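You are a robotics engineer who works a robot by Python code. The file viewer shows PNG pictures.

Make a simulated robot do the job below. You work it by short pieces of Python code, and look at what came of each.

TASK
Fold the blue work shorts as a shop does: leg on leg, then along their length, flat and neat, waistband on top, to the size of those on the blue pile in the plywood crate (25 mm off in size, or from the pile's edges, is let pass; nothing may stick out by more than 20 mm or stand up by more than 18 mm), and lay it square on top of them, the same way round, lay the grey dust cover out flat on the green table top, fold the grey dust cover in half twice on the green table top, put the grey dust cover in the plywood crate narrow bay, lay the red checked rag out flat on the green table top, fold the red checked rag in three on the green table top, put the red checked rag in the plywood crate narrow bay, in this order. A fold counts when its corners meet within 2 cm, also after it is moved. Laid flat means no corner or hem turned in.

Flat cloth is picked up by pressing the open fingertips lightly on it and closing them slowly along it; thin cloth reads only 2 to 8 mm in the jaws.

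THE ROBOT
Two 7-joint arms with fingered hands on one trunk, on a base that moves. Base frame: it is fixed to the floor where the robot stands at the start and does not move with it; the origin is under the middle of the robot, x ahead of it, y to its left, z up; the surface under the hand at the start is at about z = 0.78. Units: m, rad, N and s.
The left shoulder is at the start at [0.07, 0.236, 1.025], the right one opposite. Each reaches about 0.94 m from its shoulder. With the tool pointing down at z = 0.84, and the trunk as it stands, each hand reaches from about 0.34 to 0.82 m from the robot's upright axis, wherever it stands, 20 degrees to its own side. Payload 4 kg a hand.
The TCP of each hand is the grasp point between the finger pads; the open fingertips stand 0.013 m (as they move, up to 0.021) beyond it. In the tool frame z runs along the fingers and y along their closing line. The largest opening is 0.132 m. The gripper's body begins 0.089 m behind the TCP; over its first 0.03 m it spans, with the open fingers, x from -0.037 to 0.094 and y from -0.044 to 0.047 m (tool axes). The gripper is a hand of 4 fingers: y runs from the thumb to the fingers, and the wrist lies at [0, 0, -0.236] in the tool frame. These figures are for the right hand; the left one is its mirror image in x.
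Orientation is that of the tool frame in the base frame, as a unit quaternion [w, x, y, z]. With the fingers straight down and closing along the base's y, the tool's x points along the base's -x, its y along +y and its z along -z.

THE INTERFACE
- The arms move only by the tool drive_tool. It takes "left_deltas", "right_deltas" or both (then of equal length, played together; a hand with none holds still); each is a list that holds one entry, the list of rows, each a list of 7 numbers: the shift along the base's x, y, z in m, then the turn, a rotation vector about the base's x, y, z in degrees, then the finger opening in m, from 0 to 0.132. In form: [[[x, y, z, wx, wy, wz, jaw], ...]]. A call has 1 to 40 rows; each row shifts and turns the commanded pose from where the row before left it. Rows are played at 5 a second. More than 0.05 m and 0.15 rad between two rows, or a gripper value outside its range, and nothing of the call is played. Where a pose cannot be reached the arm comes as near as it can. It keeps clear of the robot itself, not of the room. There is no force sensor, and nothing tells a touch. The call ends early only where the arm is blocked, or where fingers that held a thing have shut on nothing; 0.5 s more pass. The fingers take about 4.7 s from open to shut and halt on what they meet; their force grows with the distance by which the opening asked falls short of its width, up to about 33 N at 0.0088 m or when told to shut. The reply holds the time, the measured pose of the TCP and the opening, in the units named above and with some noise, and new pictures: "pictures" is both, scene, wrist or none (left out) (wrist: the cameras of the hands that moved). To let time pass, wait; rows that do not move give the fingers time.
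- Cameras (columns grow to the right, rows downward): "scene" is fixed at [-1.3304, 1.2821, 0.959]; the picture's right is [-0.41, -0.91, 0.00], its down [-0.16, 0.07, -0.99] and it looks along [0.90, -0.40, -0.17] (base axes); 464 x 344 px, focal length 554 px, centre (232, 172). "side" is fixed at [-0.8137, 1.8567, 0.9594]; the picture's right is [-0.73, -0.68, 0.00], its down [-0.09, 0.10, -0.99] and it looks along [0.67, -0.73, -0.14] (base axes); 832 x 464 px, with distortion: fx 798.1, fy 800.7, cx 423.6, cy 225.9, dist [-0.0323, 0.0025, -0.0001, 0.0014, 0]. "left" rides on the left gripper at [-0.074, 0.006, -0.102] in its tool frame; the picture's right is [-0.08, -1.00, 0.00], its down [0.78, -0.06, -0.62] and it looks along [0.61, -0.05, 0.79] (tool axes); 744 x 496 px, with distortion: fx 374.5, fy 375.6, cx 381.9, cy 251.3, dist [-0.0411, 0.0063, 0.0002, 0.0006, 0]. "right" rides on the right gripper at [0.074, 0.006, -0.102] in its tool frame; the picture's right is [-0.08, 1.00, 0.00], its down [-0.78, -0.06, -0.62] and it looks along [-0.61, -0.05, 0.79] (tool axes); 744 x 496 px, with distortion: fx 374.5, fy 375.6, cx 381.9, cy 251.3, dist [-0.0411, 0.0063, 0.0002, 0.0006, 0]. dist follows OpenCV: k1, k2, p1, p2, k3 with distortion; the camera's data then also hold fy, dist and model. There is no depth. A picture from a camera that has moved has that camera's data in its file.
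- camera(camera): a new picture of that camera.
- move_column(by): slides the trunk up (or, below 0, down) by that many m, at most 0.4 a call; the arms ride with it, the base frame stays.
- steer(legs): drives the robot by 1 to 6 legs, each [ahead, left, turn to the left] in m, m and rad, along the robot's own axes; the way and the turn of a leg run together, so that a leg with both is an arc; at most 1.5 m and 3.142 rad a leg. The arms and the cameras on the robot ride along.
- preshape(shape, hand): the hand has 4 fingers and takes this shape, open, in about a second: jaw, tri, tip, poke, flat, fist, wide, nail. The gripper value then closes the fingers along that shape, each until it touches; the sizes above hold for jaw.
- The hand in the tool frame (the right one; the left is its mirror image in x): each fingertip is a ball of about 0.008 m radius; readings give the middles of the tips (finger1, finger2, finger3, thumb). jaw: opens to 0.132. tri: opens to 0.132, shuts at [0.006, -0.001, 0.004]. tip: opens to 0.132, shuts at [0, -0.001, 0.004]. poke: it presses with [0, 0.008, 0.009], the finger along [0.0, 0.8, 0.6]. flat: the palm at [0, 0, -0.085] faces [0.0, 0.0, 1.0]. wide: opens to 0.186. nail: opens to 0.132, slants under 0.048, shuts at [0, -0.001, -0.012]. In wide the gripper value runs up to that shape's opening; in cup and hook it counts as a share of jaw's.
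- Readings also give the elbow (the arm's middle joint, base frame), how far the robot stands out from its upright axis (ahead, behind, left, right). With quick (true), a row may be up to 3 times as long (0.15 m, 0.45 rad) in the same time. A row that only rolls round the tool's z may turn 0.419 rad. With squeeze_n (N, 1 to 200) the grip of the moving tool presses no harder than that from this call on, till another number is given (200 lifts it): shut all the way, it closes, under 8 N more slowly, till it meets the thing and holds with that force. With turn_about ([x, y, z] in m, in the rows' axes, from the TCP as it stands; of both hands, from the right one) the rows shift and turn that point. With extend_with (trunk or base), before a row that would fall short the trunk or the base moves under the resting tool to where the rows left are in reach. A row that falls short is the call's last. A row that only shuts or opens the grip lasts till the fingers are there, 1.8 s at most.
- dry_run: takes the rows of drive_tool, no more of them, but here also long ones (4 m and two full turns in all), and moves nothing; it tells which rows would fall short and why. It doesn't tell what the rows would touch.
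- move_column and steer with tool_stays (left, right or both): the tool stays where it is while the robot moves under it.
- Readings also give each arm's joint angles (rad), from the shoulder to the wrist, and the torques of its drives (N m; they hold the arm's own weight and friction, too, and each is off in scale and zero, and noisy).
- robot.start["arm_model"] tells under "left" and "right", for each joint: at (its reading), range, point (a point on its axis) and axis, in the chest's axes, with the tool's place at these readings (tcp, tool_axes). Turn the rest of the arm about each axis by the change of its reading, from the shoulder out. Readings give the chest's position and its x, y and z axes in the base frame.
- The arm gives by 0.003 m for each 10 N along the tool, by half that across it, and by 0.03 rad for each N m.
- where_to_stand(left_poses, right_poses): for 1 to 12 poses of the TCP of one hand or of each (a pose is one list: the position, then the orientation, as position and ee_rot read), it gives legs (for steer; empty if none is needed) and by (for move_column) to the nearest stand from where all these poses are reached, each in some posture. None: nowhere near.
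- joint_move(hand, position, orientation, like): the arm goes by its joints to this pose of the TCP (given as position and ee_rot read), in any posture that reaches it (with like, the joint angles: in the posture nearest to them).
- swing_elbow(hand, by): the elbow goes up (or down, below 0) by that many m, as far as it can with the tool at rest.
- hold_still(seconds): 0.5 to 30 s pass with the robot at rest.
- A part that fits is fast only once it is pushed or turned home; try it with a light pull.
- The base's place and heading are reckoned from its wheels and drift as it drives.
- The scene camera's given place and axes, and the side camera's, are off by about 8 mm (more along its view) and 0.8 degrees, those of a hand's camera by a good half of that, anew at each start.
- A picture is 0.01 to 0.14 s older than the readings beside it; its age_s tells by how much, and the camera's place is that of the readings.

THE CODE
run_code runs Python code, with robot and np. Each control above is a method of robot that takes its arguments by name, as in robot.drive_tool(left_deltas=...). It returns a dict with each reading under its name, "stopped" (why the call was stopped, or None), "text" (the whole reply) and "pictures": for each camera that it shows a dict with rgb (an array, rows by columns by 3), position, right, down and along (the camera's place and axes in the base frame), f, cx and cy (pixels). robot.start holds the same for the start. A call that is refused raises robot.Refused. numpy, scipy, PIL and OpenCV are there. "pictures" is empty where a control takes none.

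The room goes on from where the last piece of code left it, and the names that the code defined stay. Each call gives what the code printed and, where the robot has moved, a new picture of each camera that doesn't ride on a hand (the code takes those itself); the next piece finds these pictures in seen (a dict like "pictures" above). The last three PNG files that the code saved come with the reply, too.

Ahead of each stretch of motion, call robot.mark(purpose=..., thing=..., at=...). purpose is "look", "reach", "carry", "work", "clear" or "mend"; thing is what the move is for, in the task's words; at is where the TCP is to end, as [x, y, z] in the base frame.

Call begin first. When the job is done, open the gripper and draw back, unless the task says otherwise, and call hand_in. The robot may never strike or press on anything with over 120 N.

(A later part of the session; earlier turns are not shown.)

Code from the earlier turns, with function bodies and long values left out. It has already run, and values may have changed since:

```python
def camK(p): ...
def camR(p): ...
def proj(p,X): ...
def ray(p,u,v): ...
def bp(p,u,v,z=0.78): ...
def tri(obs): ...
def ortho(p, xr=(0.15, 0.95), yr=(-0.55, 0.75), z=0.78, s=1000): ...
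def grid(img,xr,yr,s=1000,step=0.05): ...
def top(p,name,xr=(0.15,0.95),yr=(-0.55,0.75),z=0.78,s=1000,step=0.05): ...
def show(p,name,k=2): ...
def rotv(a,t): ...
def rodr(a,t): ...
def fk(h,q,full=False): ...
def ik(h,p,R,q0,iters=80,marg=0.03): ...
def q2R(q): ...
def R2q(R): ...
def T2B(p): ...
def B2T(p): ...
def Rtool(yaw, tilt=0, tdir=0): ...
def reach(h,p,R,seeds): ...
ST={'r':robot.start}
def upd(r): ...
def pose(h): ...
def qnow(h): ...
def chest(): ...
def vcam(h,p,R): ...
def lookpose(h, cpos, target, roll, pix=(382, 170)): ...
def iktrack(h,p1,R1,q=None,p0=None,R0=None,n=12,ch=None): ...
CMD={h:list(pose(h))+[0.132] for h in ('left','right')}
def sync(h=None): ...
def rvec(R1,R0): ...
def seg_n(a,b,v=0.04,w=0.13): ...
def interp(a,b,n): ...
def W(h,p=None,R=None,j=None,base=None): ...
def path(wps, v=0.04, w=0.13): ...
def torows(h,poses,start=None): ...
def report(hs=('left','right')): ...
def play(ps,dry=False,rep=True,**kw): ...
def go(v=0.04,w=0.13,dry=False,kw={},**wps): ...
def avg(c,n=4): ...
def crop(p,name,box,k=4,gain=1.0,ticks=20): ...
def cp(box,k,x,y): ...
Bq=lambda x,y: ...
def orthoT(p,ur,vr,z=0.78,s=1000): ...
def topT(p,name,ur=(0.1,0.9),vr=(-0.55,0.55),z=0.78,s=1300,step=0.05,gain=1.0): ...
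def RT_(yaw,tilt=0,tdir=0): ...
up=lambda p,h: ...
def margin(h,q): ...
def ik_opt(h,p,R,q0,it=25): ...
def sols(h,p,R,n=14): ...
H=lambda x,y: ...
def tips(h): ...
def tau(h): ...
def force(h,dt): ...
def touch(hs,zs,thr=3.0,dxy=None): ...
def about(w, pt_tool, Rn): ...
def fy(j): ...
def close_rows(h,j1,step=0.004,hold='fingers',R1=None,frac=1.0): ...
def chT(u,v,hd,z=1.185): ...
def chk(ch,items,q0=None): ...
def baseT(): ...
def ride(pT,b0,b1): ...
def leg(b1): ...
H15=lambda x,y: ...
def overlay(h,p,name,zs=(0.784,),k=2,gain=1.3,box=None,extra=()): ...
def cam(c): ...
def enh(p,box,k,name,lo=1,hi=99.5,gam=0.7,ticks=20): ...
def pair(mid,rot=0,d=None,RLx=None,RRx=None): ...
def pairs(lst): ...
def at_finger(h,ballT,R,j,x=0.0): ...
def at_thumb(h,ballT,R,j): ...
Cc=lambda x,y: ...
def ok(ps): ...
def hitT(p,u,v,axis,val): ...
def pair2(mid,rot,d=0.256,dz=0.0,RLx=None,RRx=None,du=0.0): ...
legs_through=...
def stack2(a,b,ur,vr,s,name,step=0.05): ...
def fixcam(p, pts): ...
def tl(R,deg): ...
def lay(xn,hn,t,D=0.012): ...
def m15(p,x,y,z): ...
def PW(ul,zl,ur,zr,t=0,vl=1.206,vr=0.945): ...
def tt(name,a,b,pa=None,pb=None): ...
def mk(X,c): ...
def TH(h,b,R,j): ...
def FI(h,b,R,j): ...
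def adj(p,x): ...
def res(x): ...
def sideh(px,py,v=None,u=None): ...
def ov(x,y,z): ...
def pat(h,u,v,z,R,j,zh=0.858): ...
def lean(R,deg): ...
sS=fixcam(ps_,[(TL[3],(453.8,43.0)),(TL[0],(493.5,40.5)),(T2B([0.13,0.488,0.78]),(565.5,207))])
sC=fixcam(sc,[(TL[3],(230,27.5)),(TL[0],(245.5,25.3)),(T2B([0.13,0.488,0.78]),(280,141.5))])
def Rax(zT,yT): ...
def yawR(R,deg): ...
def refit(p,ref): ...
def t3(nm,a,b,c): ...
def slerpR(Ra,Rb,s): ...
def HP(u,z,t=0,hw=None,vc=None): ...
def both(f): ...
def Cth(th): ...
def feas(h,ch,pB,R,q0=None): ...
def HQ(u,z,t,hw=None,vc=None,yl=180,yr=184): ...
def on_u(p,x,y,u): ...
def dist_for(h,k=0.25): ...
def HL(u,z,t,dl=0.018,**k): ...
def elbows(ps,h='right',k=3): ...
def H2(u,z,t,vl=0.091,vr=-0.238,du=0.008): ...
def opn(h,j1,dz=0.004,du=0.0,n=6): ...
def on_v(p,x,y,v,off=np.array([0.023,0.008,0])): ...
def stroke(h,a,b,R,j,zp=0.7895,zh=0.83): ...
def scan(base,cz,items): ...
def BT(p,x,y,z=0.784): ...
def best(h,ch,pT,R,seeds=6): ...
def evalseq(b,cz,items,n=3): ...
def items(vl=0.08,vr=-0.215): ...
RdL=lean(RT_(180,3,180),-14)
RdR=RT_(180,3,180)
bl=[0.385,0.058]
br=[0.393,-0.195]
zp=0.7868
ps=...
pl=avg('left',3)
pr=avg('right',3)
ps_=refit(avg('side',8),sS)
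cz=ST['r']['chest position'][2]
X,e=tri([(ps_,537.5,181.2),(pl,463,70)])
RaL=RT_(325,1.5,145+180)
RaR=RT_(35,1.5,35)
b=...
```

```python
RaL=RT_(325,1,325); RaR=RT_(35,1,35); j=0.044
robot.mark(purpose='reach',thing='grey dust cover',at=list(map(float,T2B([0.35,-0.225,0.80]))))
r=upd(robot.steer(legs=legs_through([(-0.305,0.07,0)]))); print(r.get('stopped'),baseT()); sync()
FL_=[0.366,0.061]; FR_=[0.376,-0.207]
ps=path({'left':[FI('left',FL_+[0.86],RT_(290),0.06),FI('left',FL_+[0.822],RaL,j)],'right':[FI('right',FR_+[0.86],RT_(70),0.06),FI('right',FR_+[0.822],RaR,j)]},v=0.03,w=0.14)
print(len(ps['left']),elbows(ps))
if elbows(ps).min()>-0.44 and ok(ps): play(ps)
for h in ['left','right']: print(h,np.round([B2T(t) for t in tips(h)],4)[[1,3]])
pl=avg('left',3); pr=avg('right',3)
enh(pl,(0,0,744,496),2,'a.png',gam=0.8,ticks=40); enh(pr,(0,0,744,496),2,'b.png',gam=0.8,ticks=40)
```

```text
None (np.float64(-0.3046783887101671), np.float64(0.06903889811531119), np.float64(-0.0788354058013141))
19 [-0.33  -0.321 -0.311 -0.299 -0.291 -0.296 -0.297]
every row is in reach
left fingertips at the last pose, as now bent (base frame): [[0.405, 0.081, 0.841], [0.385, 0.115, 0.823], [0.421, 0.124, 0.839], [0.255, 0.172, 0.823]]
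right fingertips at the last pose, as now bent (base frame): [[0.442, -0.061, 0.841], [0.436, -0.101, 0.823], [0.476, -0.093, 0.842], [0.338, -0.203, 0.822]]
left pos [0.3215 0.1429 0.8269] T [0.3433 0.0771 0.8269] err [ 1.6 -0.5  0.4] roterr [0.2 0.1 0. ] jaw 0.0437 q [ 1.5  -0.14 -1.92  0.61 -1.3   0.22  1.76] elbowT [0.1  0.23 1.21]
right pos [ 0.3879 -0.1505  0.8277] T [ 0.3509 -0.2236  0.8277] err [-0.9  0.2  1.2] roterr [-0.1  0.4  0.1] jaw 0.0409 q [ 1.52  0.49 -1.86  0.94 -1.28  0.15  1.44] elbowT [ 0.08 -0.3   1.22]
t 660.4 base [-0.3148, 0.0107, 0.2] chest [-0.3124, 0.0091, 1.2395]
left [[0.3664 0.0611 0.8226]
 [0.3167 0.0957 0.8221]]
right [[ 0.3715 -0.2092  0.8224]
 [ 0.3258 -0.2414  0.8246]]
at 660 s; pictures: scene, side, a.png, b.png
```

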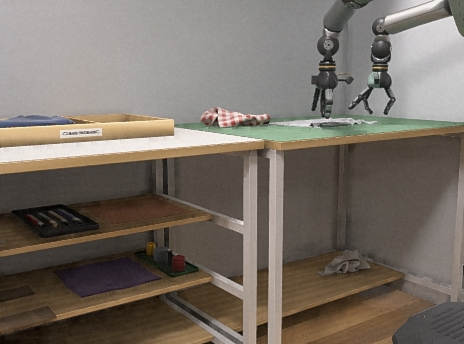

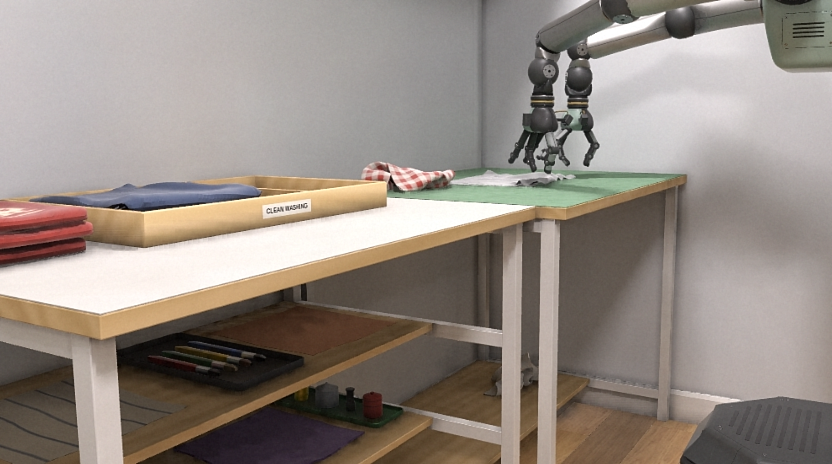

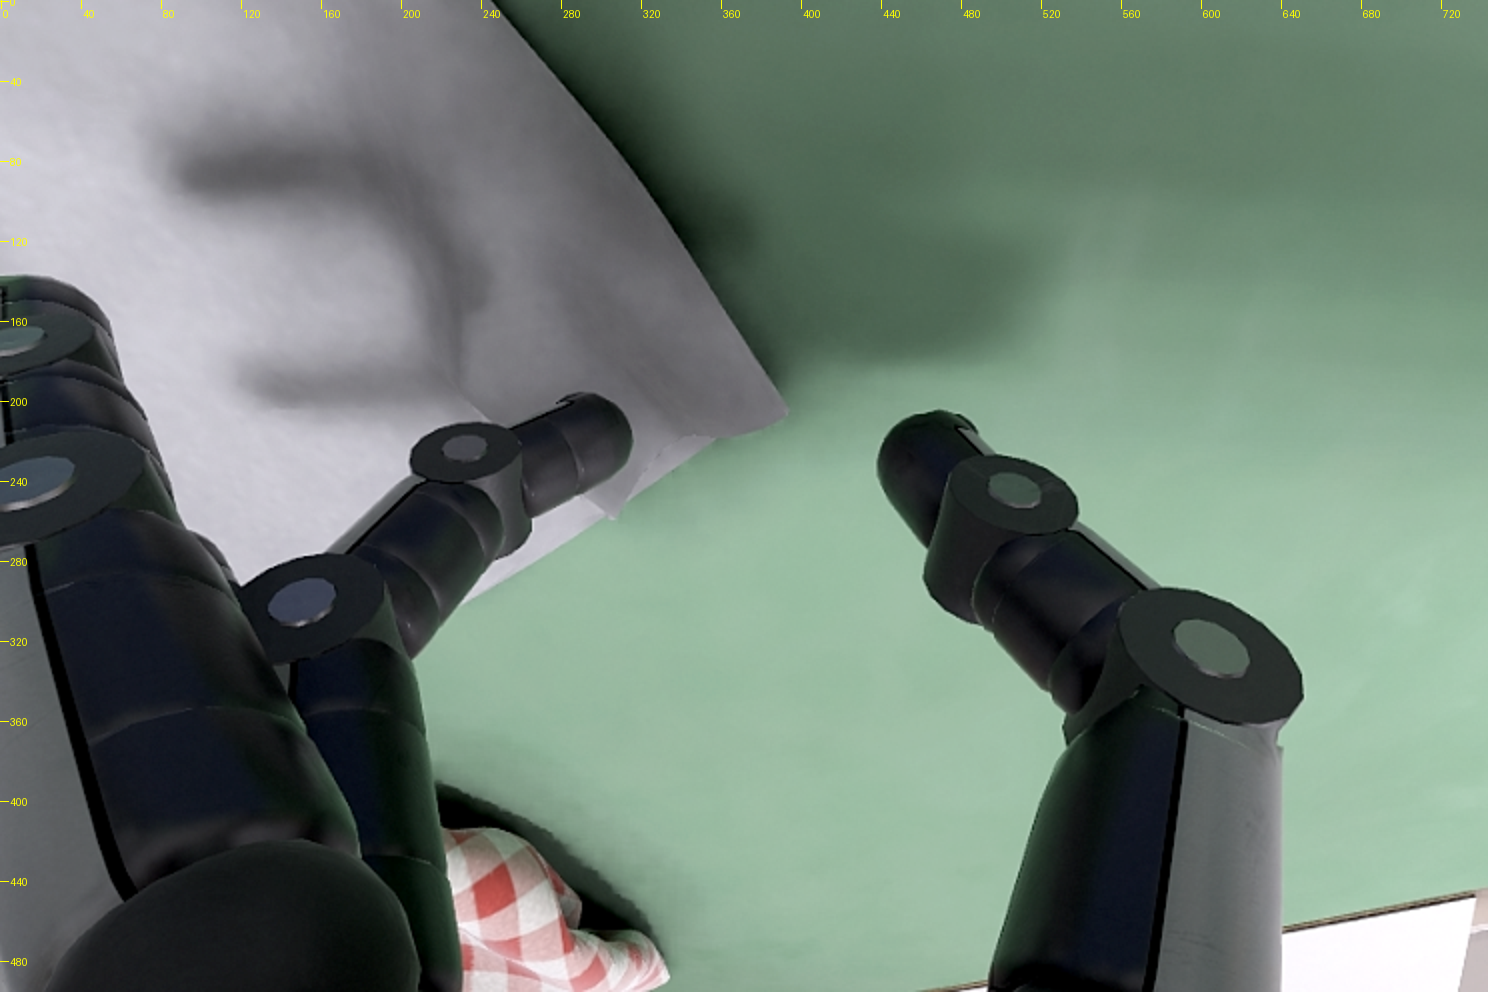

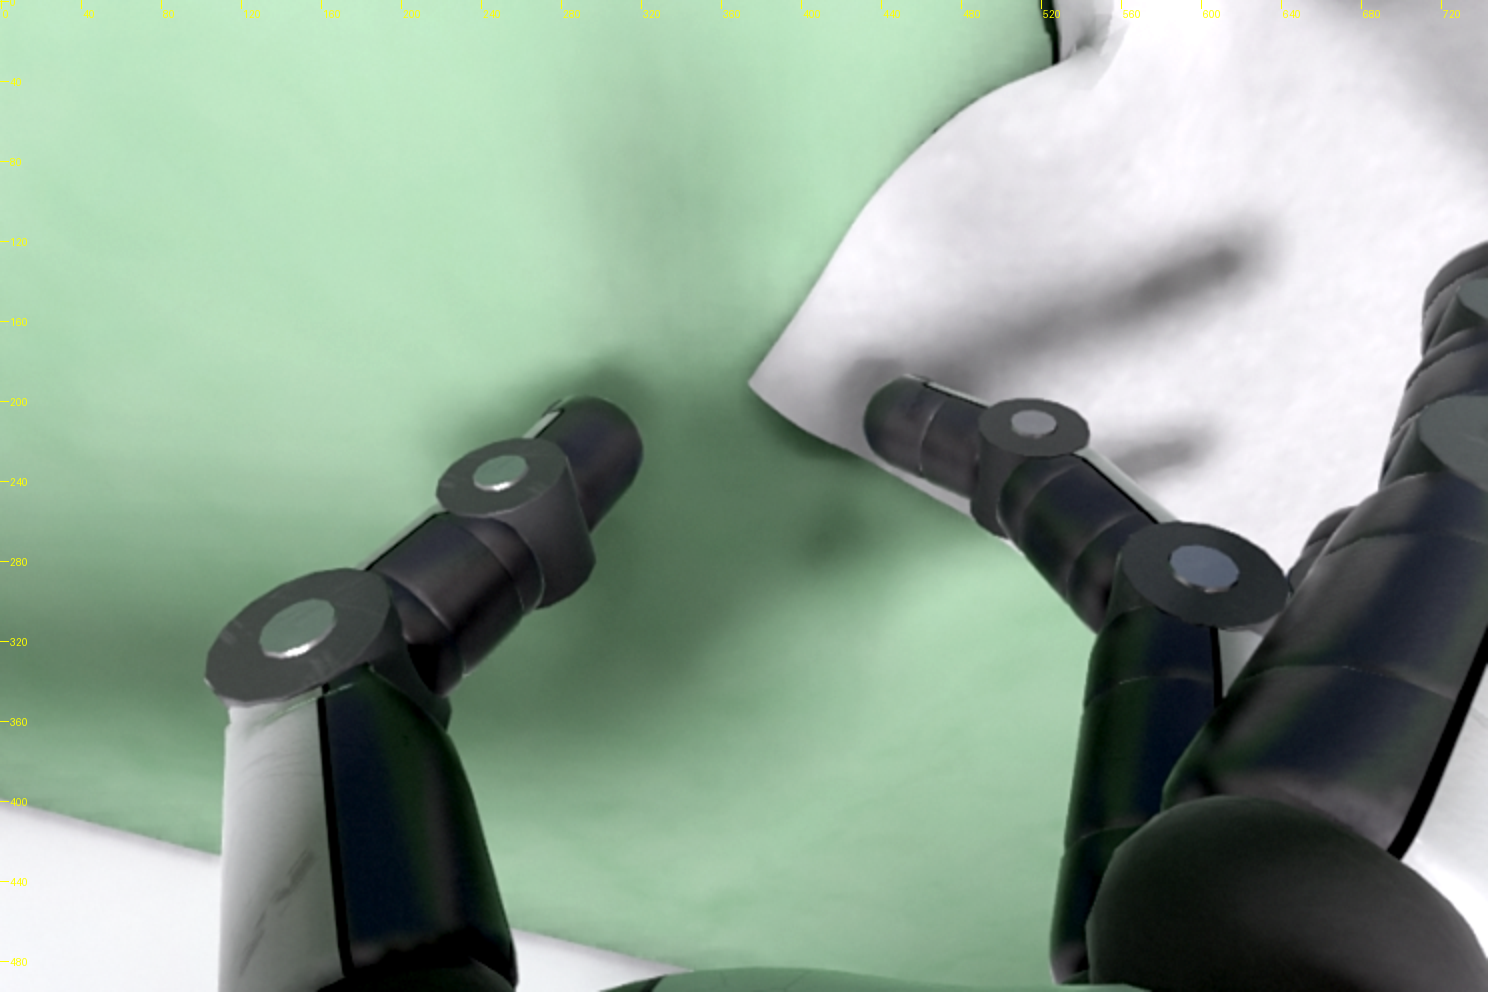

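```python
print('NL',BT(pl,393,206,0.791),BT(pl,393,206,0.785),'edge',BT(pl,345,130,0.79),BT(pl,290,50,0.79))
print('NR',BT(pr,375,191,0.786),BT(pr,375,191,0.792),'edge',BT(pr,420,120,0.786),'side',BT(pr,430,230,0.785))
```

```text
NL [0.342 0.09  0.791] [0.344 0.093 0.785] edge [0.341 0.052 0.79 ] [0.342 0.02  0.79 ]
NR [ 0.354 -0.234  0.786] [ 0.352 -0.232  0.792] edge [ 0.353 -0.198  0.786] side [ 0.387 -0.24   0.785]
at 660 s; pictures: none, as the robot has not moved
```

```python
t0={h:tau(h) for h in ['left','right']}
RaL=RT_(325,0,325)
FL_=[0.366,0.061]; FR_=[0.378,-0.206]
ps=path({'left':[FI('left',FL_+[0.797],RaL,j),FI('left',FL_+[0.7882],RaL,j)],'right':[FI('right',FR_+[0.797],RaR,j),FI('right',FR_+[0.7875],RaR,j)]},v=[0.012,0.003])
keep={h:list(CMD[h]) for h in CMD}
for h in ps:
    CMD[h]=list(ps[h][-1]); c=close_rows(h,0.0,0.004,hold='fingers'); n=len(c)
    c=[(p-np.array([0,0,0.001*(i+1)/n]),R,jj) for i,(p,R,jj) in enumerate(c)]
    ps[h]=ps[h]+[ps[h][-1]]+c+[c[-1]]*2; CMD[h]=keep[h]
play(ps)
for h in ['left','right']: print(h,np.round([B2T(t) for t in tips(h)],4)[[1,3]].tolist(),np.round(force(h,tau(h)-t0[h]),1))
pl=avg('left',3); pr=avg('right',3)
enh(pl,(150,0,600,400),3,'a.png',gam=0.8,ticks=40); enh(pr,(150,0,600,400),3,'b.png',gam=0.8,ticks=40)
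```

```text
left pos [0.3372 0.1342 0.7933] T [0.357  0.0655 0.7933] err [-2.9 -0.3  1.1] roterr [ 0.2 -0.   0. ] jaw 0.0079 q [ 1.47 -0.33 -2.51  0.42 -0.98  0.74  2.  ] elbowT [0.08 0.18 1.18]
right pos [ 0.4056 -0.1335  0.794 ] T [ 0.3716 -0.2104  0.794 ] err [-0.2 -0.1  2.6] roterr [-0.3  0.4  0.1] jaw 0.0047 q [ 1.46  0.33 -1.92  0.66 -1.23  0.23  1.35] elbowT [ 0.09 -0.25  1.19]
t 665.4 base [-0.3148, 0.0107, 0.2] chest [-0.3137, 0.0093, 1.2396]
left [[0.361, 0.0624, 0.7914], [0.3464, 0.073, 0.7899]] [-6.3  1.1  4.8]
right [[0.3735, -0.2093, 0.7923], [0.3624, -0.217, 0.7919]] [-2.5  0.4  3.5]
at 665 s; pictures: scene, side, a.png, b.png
```

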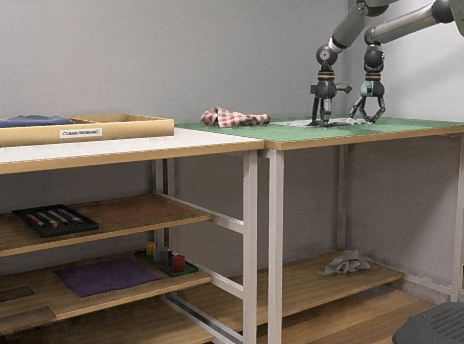

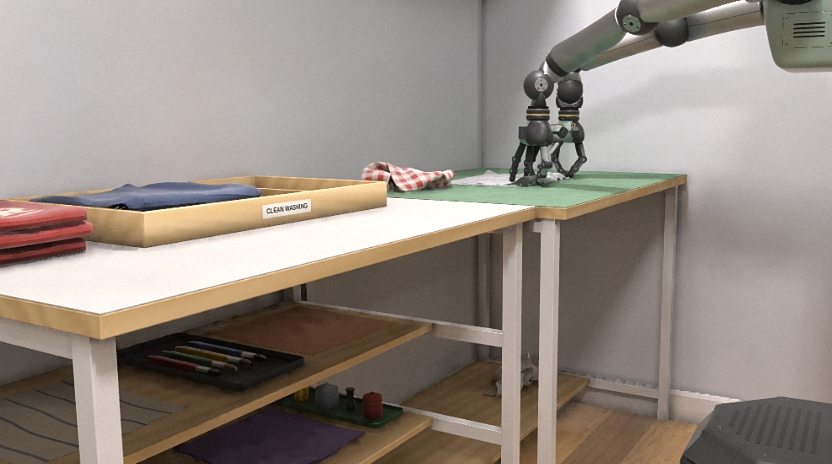

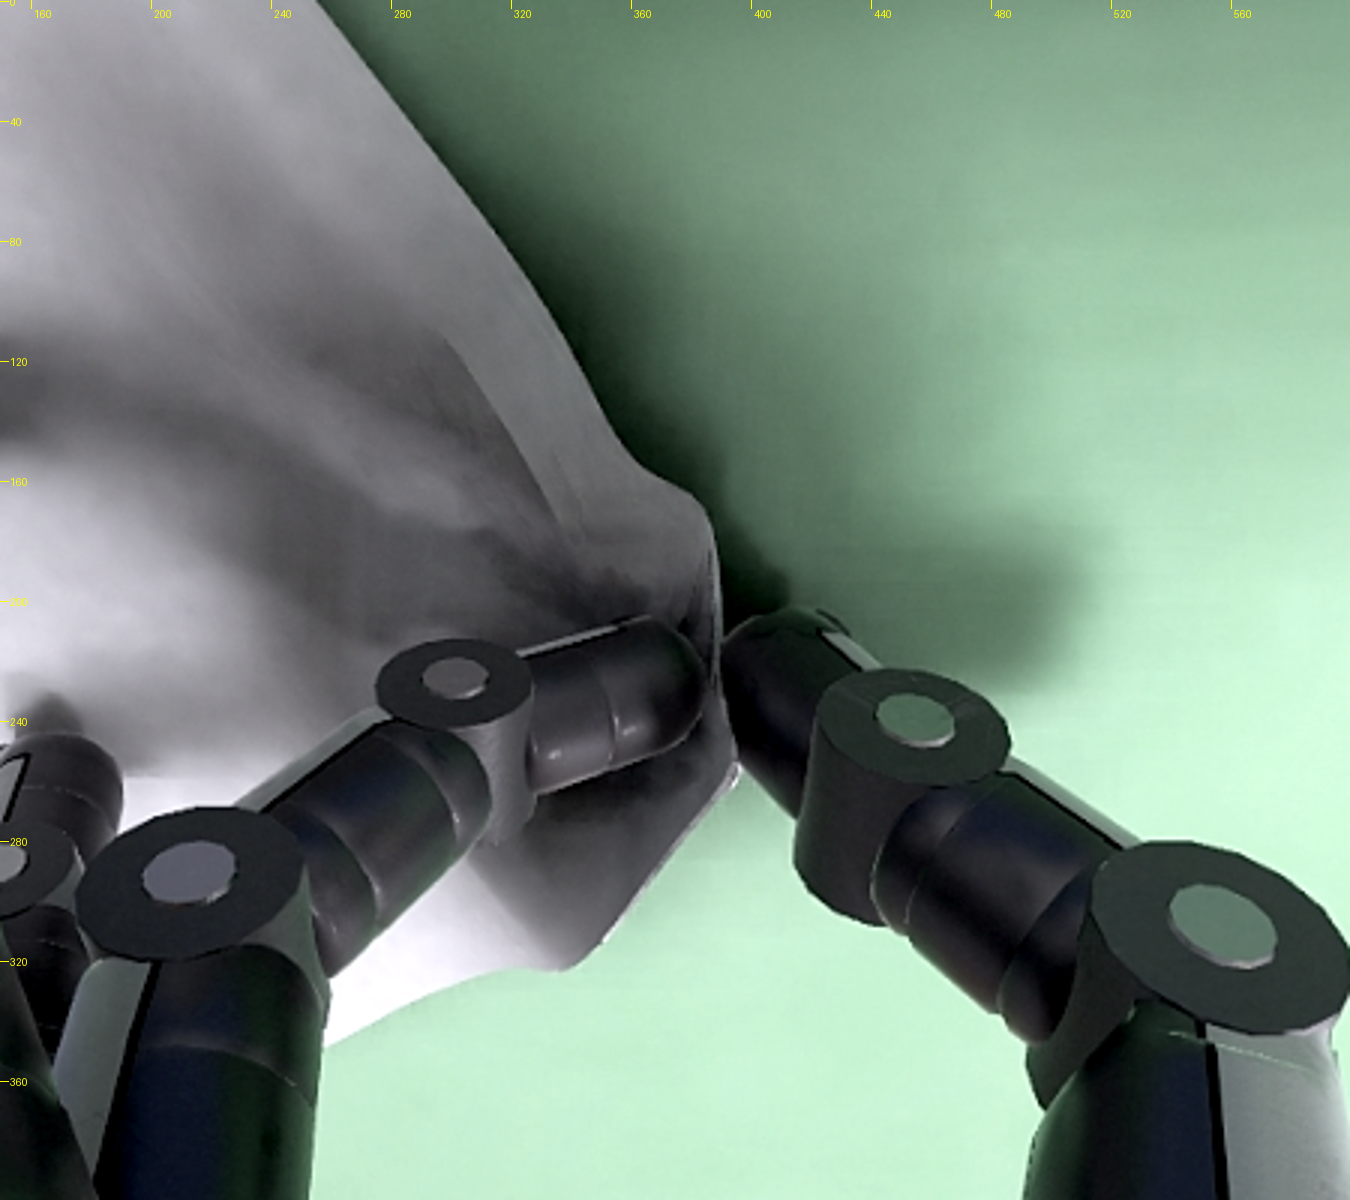

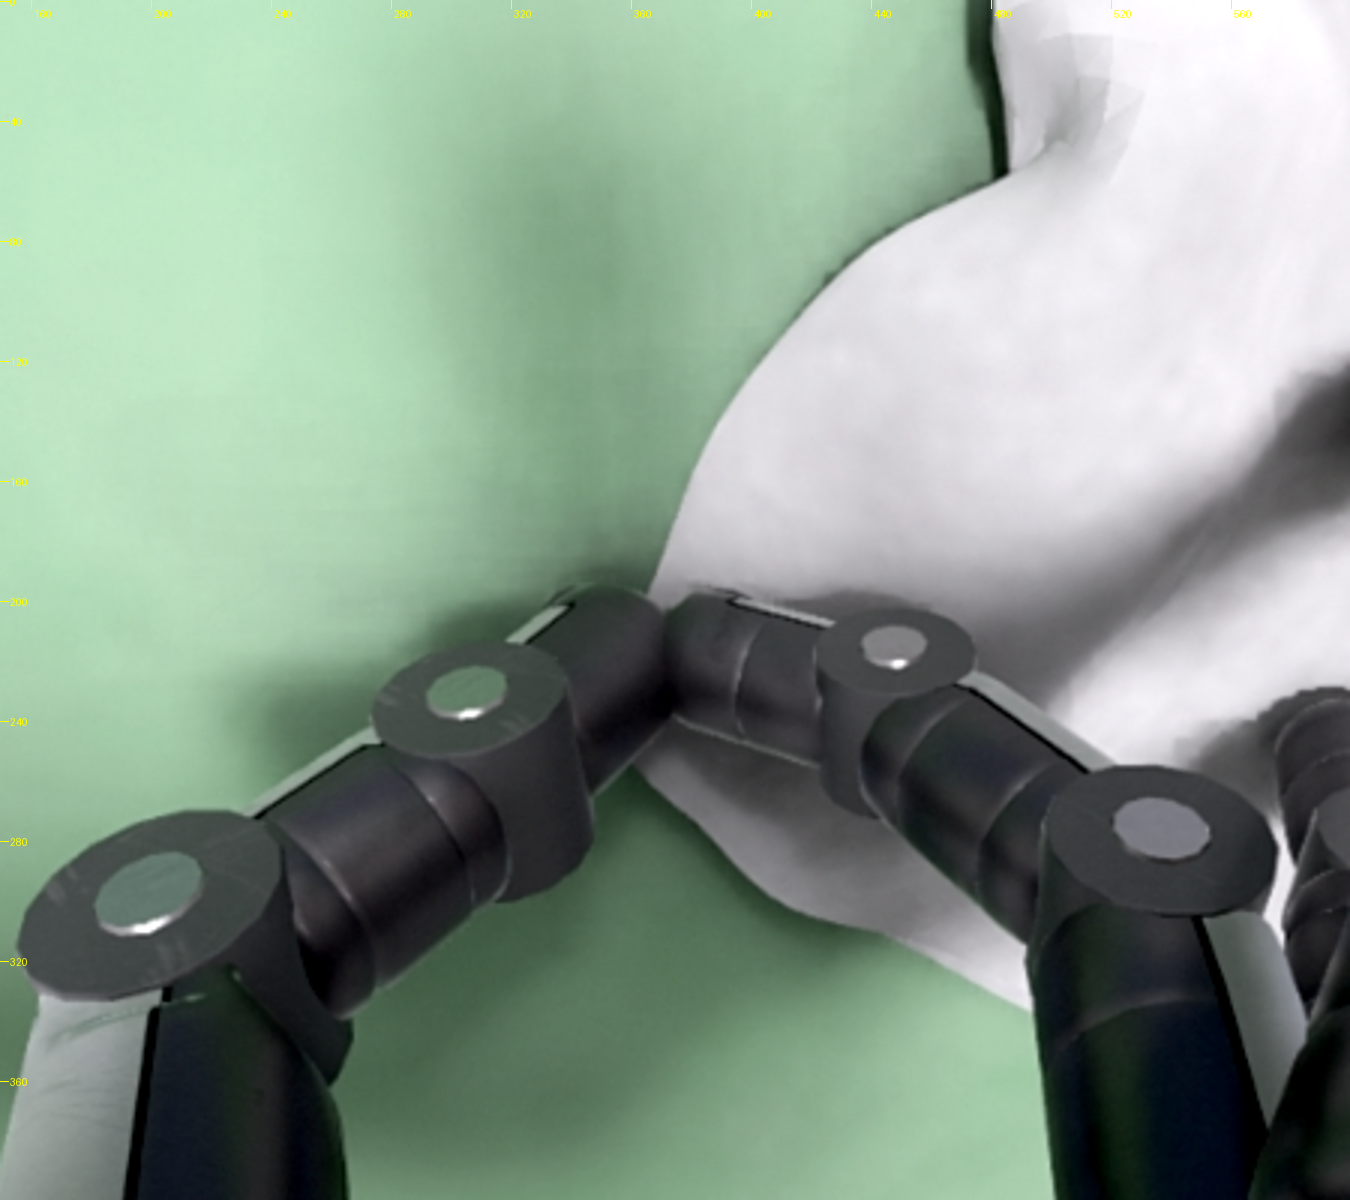

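```python
robot.mark(purpose='mend',thing='grey dust cover',at=list(map(float,T2B([0.36,-0.2,0.793]))))
Rb=RT_(-35,0,0)
pL,RL,_=CMD['left']
F=[0.378,-0.206]
wr=[FI('right',F+[0.7905],RaR,0.012),FI('right',F+[0.7905],RaR,0.05),FI('right',F+[0.7905],RT_(0),0.055),FI('right',F+[0.7905],Rb,0.058),FI('right',F+[0.7875],Rb,0.061),FI('right',F+[0.7875],Rb,0.064)]
wl=[(pL+[0,0,0.004],RL,0.0),(pL+[0,0,0.02],RL,0.0),(pL+[0,0,0.03],RL,0.0),(pL+[0,0,0.04],RL,0.0),(T2B([0.36,0.068,0.86]),RL,0.0),(T2B([0.362,0.060,0.915]),RL,0.0)]
ps=path({'left':wl,'right':wr},v=[0.002,0.003,0.01,0.01,0.01,0.01],w=0.12)
print(len(ps['left']),elbows(ps))
if elbows(ps).min()>-0.44 and ok(ps): play(ps)
for h in ['left','right']: print(h,np.round([B2T(t) for t in tips(h)],4)[[1,3]].tolist(),np.round(force(h,tau(h)-t0[h]),1))
pl=avg('left',3); pr=avg('right',3)
enh(pl,(0,0,744,496),2,'a.png',gam=0.8,ticks=40); enh(pr,(0,0,744,496),2,'b.png',gam=0.8,ticks=40)
pc_=refit(avg('scene',10),sC); crop(pc_,'c.png',(260,60,400,140),9,1.2,ticks=10)
```

```text
32 [-0.259 -0.27  -0.281 -0.288 -0.286 -0.281 -0.275 -0.27  -0.271 -0.271 -0.272]
every row is in reach
left fingertips at the last pose, as now bent (base frame): [[0.407, 0.076, 0.915], [0.345, 0.128, 0.914], [0.421, 0.12, 0.912], [0.329, 0.135, 0.913]]
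right fingertips at the last pose, as now bent (base frame): [[0.455, -0.123, 0.789], [0.376, -0.114, 0.791], [0.436, -0.165, 0.789], [0.364, -0.108, 0.791]]
left pos [0.3403 0.1307 0.9168] T [0.3593 0.0615 0.9168] err [-2.9  0.9  1.8] roterr [-0.2  0.   0. ] jaw 0.0079 q [ 1.74 -0.26 -2.32  0.63 -1.18  0.73  1.94] elbowT [0.09 0.2  1.27]
right pos [ 0.3739 -0.1115  0.7957] T [ 0.3448 -0.1826  0.7957] err [-1.   0.6  3.2] roterr [ 0.2 -0.1 -0.1] jaw 0.0634 q [ 1.41  0.43 -1.71  0.9  -1.31  0.01  2.66] elbowT [ 0.08 -0.28  1.18]
t 672.6 base [-0.3148, 0.0107, 0.2] chest [-0.3132, 0.0093, 1.2389]
left [[0.3633, 0.0583, 0.9149], [0.3503, 0.0685, 0.9143]] [-6.4 -1.   3.1]
right [[0.3775, -0.206, 0.7902], [0.3116, -0.1591, 0.7925]] [0.6 0.5 2.7]
at 673 s; pictures: scene, side, a.png, b.png, c.png
```

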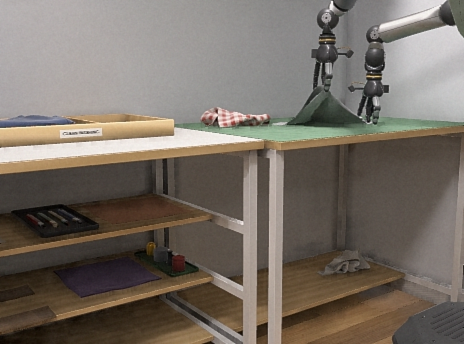

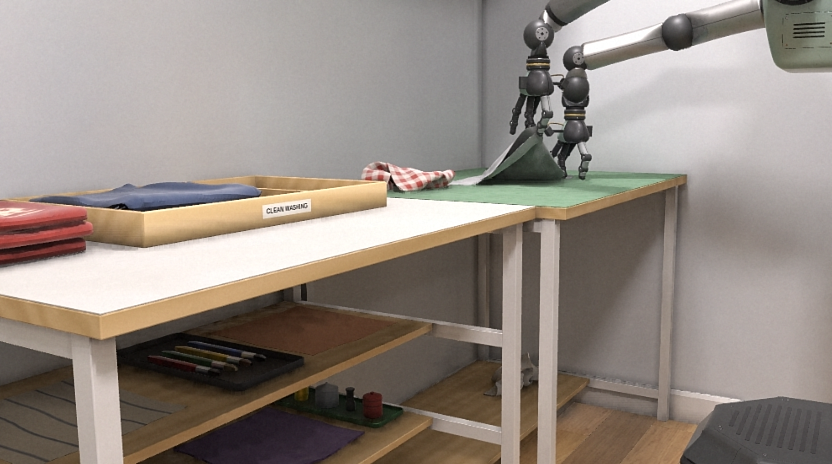

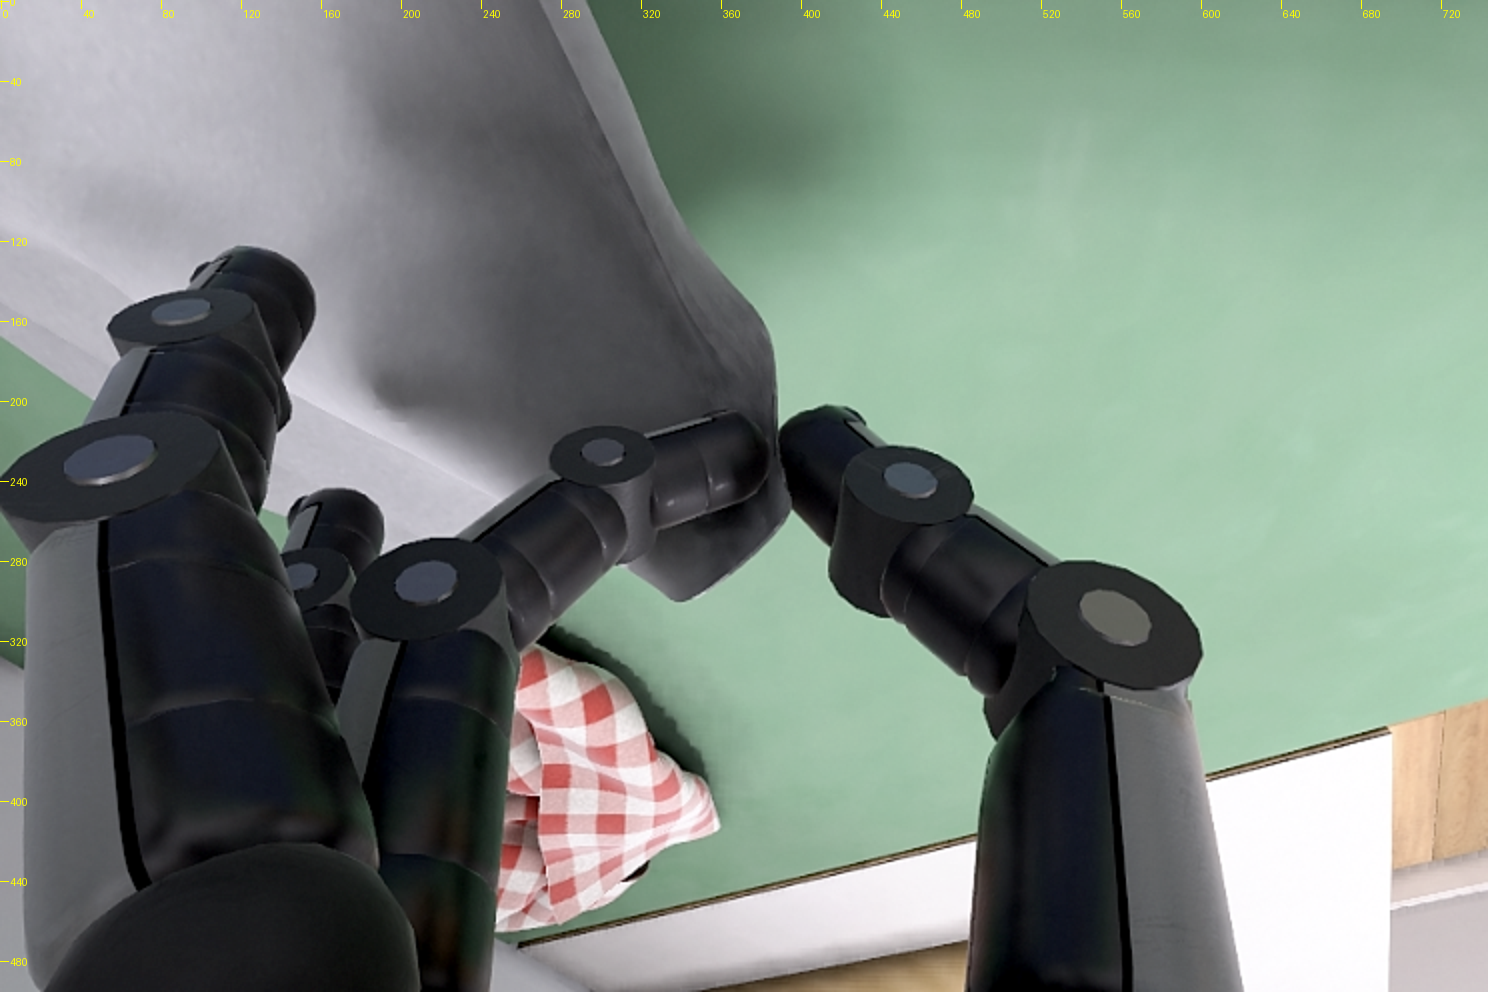

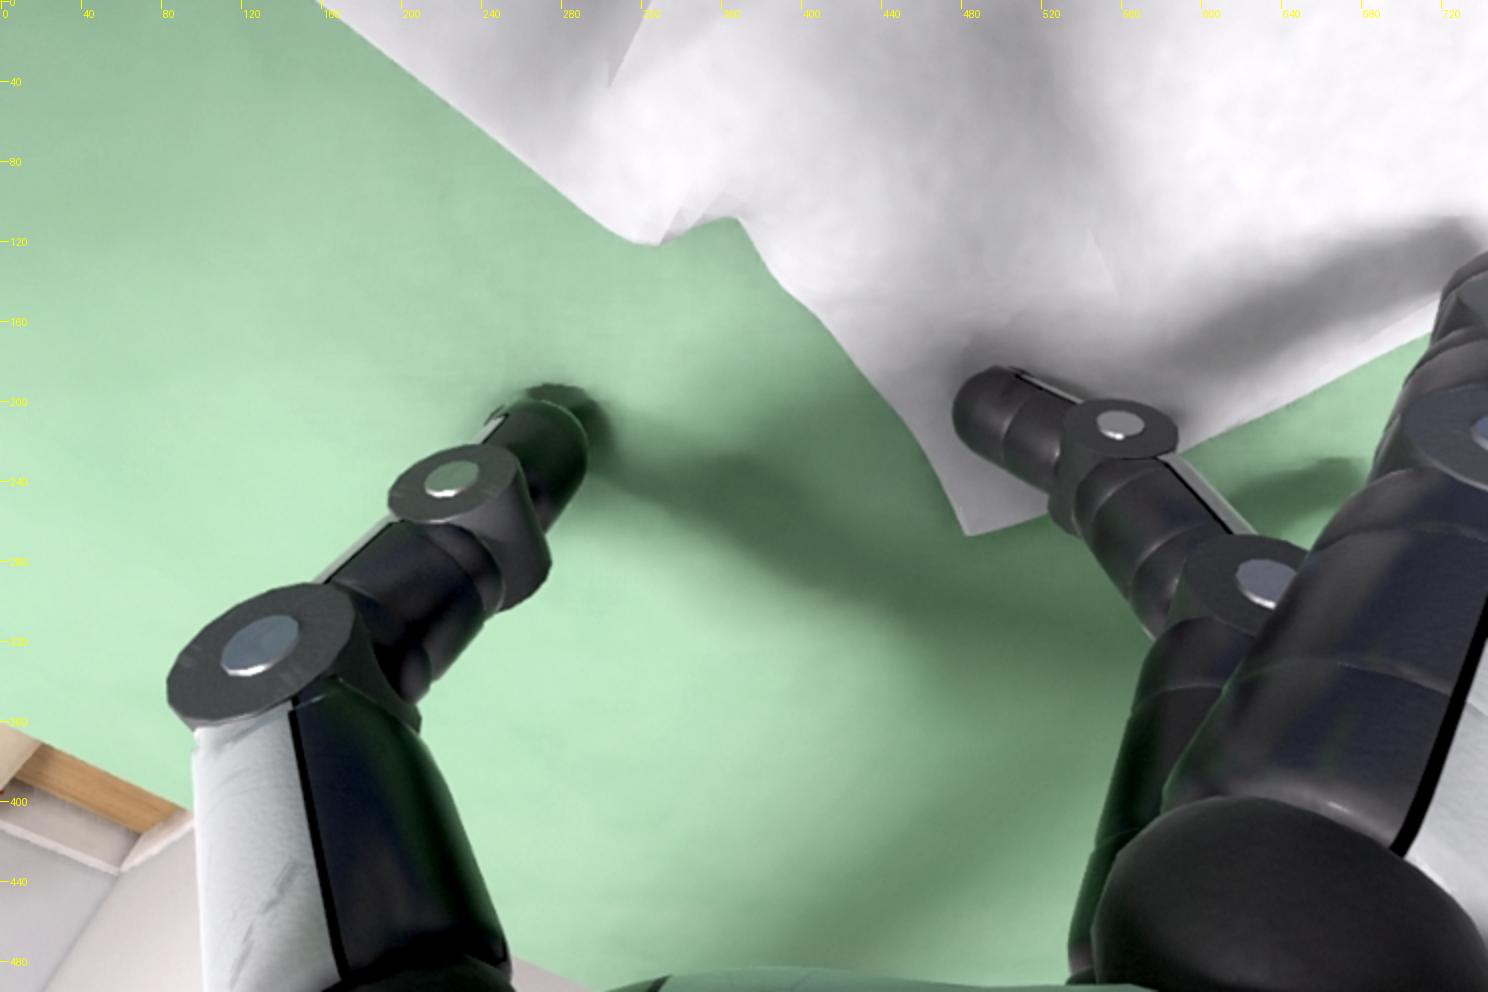

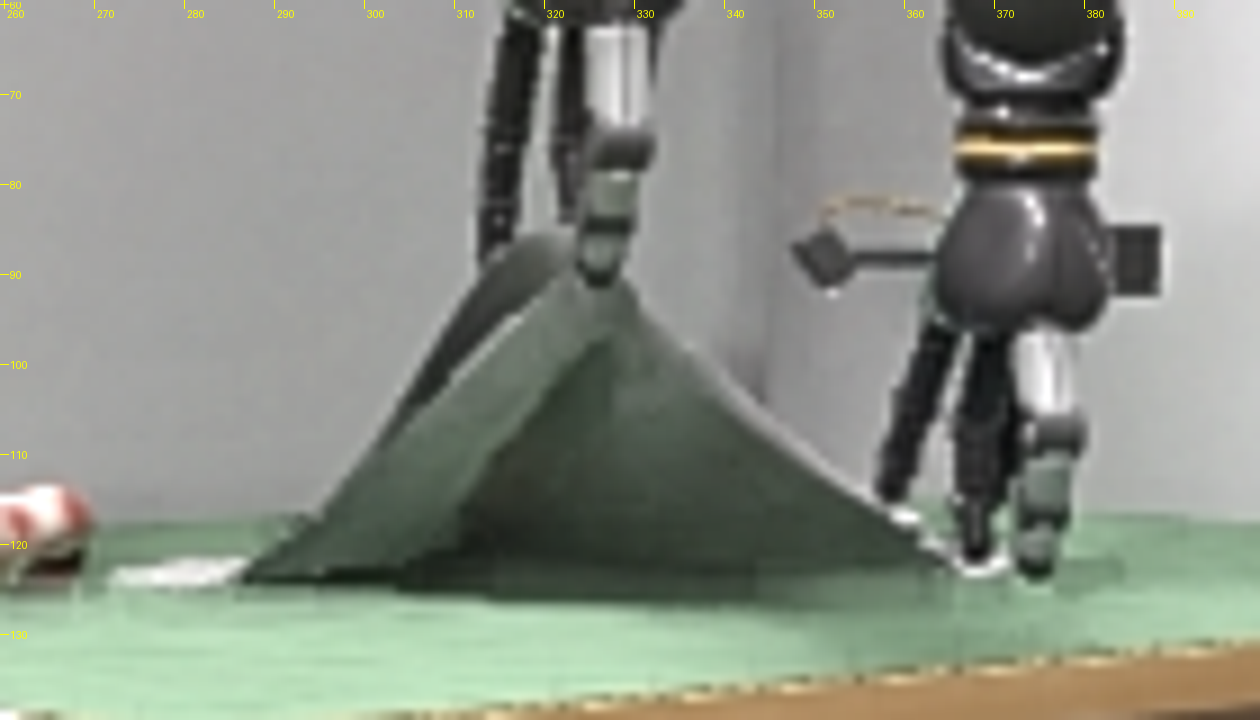

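```python
pL,RL,_=CMD['left']
go(left=[(pL+[0,0,0.045],RL,0.0)],v=0.009)
for h in ['left','right']: print(h,np.round([B2T(t) for t in tips(h)],4)[[1,3]].tolist(),np.round(force(h,tau(h)-t0[h]),1))
pr=avg('right',3)
enh(pr,(100,0,744,400),2,'b.png',gam=0.8,ticks=40)
pc_=refit(avg('scene',10),sC); crop(pc_,'c.png',(260,60,400,140),9,1.2,ticks=10)
```

```text
left pos [0.341  0.1295 0.961 ] T [0.3598 0.0602 0.961 ] err [-2.2 -0.3  1. ] roterr [-0.2  0.  -0.1] jaw 0.0076 q [ 1.81 -0.27 -2.33  0.63 -1.23  0.79  1.91] elbowT [0.08 0.19 1.3 ]
t 674.0 base [-0.3148, 0.0107, 0.2] chest [-0.3131, 0.0092, 1.2388]
left [[0.3638, 0.057, 0.9591], [0.3508, 0.0672, 0.9585]] [-6.9 -2.9  1.7]
right [[0.3775, -0.2056, 0.79], [0.3115, -0.1589, 0.7923]] [0.7 1.  2. ]
at 675 s; pictures: scene, side, b.png, c.png
```

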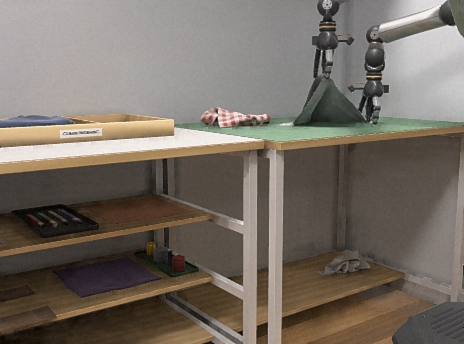

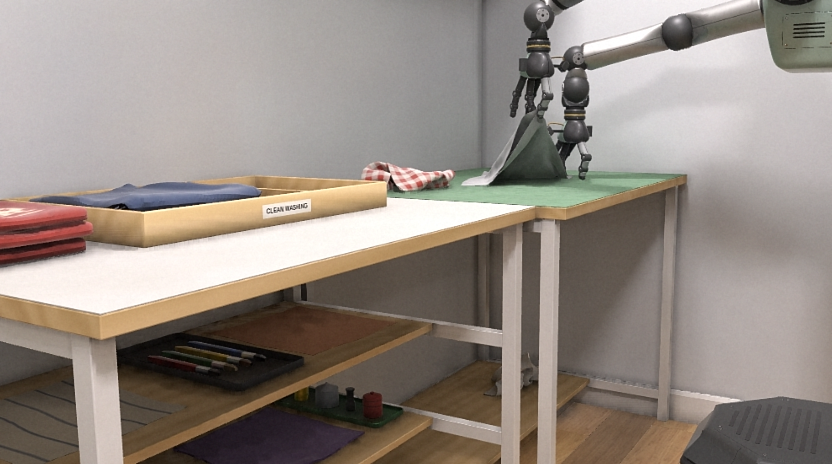

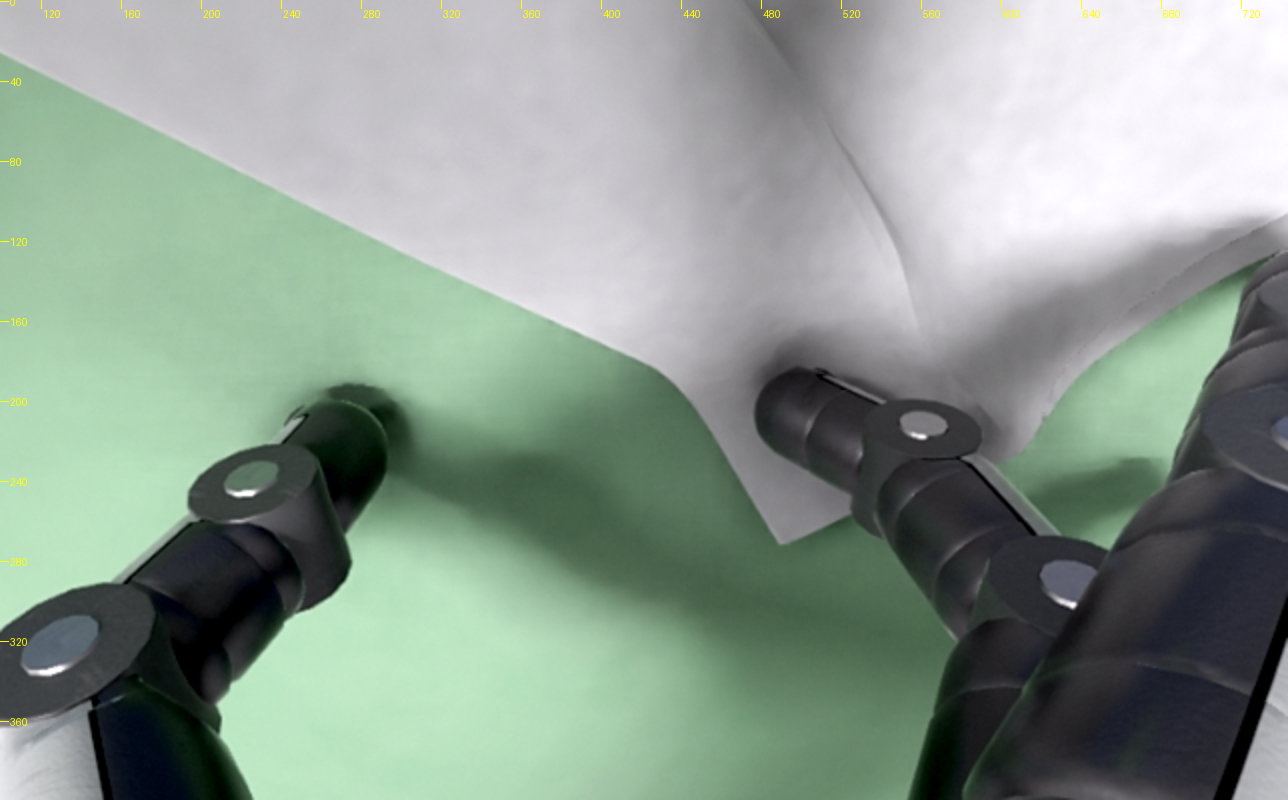

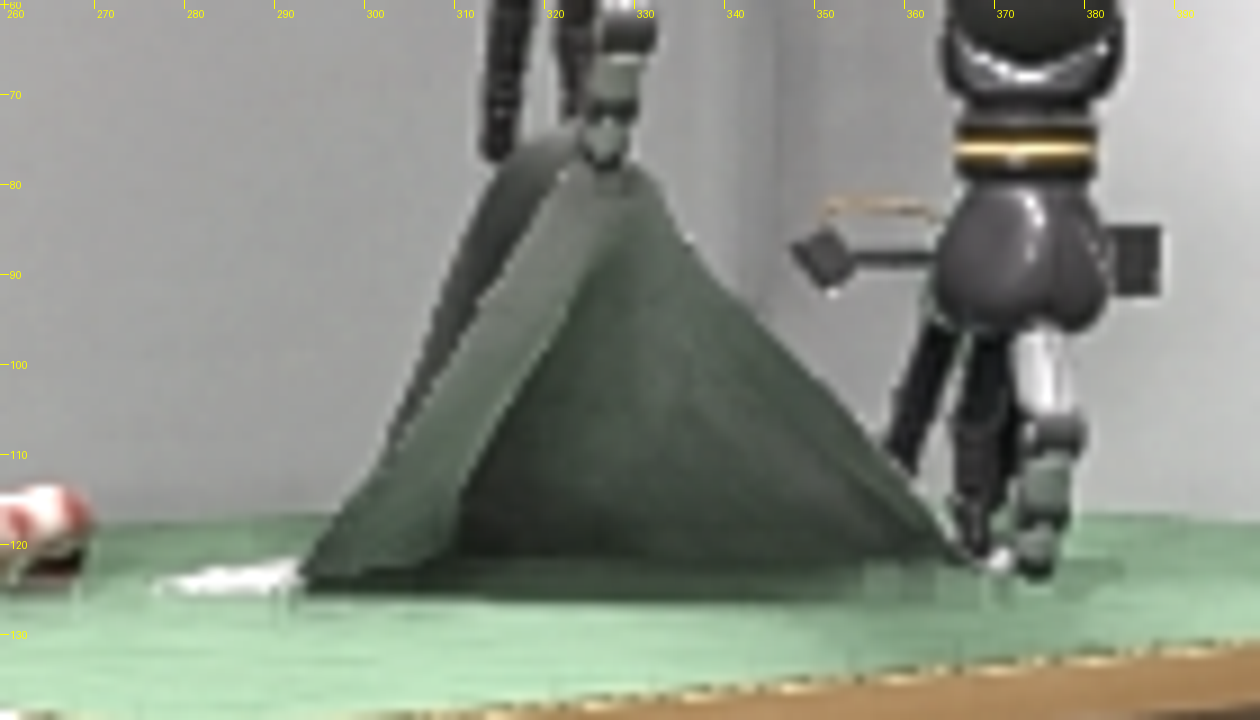

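```python
print('knee',BT(pr,428,185,0.786),'corner',BT(pr,490,271,0.785))
Rb=RT_(-46,1,-46)
F=[0.384,-0.181]
ps=path({'right':[FI('right',[0.379,-0.202,0.7908],RT_(-38),0.064),FI('right',F+[0.7908],Rb,0.064)]},v=[0.003,0.006],w=0.06)
keep=list(CMD['right']); CMD['right']=list(ps['right'][-1]); c=close_rows('right',0.0,0.005,hold='fingers'); CMD['right']=keep
ps['right']+=c+[c[-1]]*2
if ok(ps): play(ps)
print(np.round([B2T(t) for t in tips('right')],4)[[1,3]].tolist())
pr=avg('right',3)
enh(pr,(100,0,744,400),2,'b.png',gam=0.8,ticks=40)
pc_=refit(avg('scene',10),sC); crop(pc_,'c.png',(260,60,400,140),9,1.2,ticks=10)
```

```text
knee [ 0.362 -0.185  0.786] corner [ 0.359 -0.234  0.785]
every row is in reach
right fingertips at the last pose, as now bent (base frame): [[0.501, -0.138, 0.81], [0.438, -0.121, 0.792], [0.476, -0.176, 0.81], [0.371, -0.075, 0.792]]
right pos [ 0.4051 -0.0985  0.7954] T [ 0.3779 -0.176   0.7954] err [-0.7 -0.6 -0.3] roterr [ 0.5  0.  -0. ] jaw 0.0106 q [ 1.4   0.26 -1.72  0.57 -1.32  0.06  2.7 ] elbowT [ 0.1  -0.22  1.18]
t 680.2 base [-0.3148, 0.0107, 0.202] chest [-0.3122, 0.0096, 1.239]
[[0.3809, -0.1798, 0.7948], [0.369, -0.167, 0.7927]]
at 680 s; pictures: scene, side, b.png, c.png
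```

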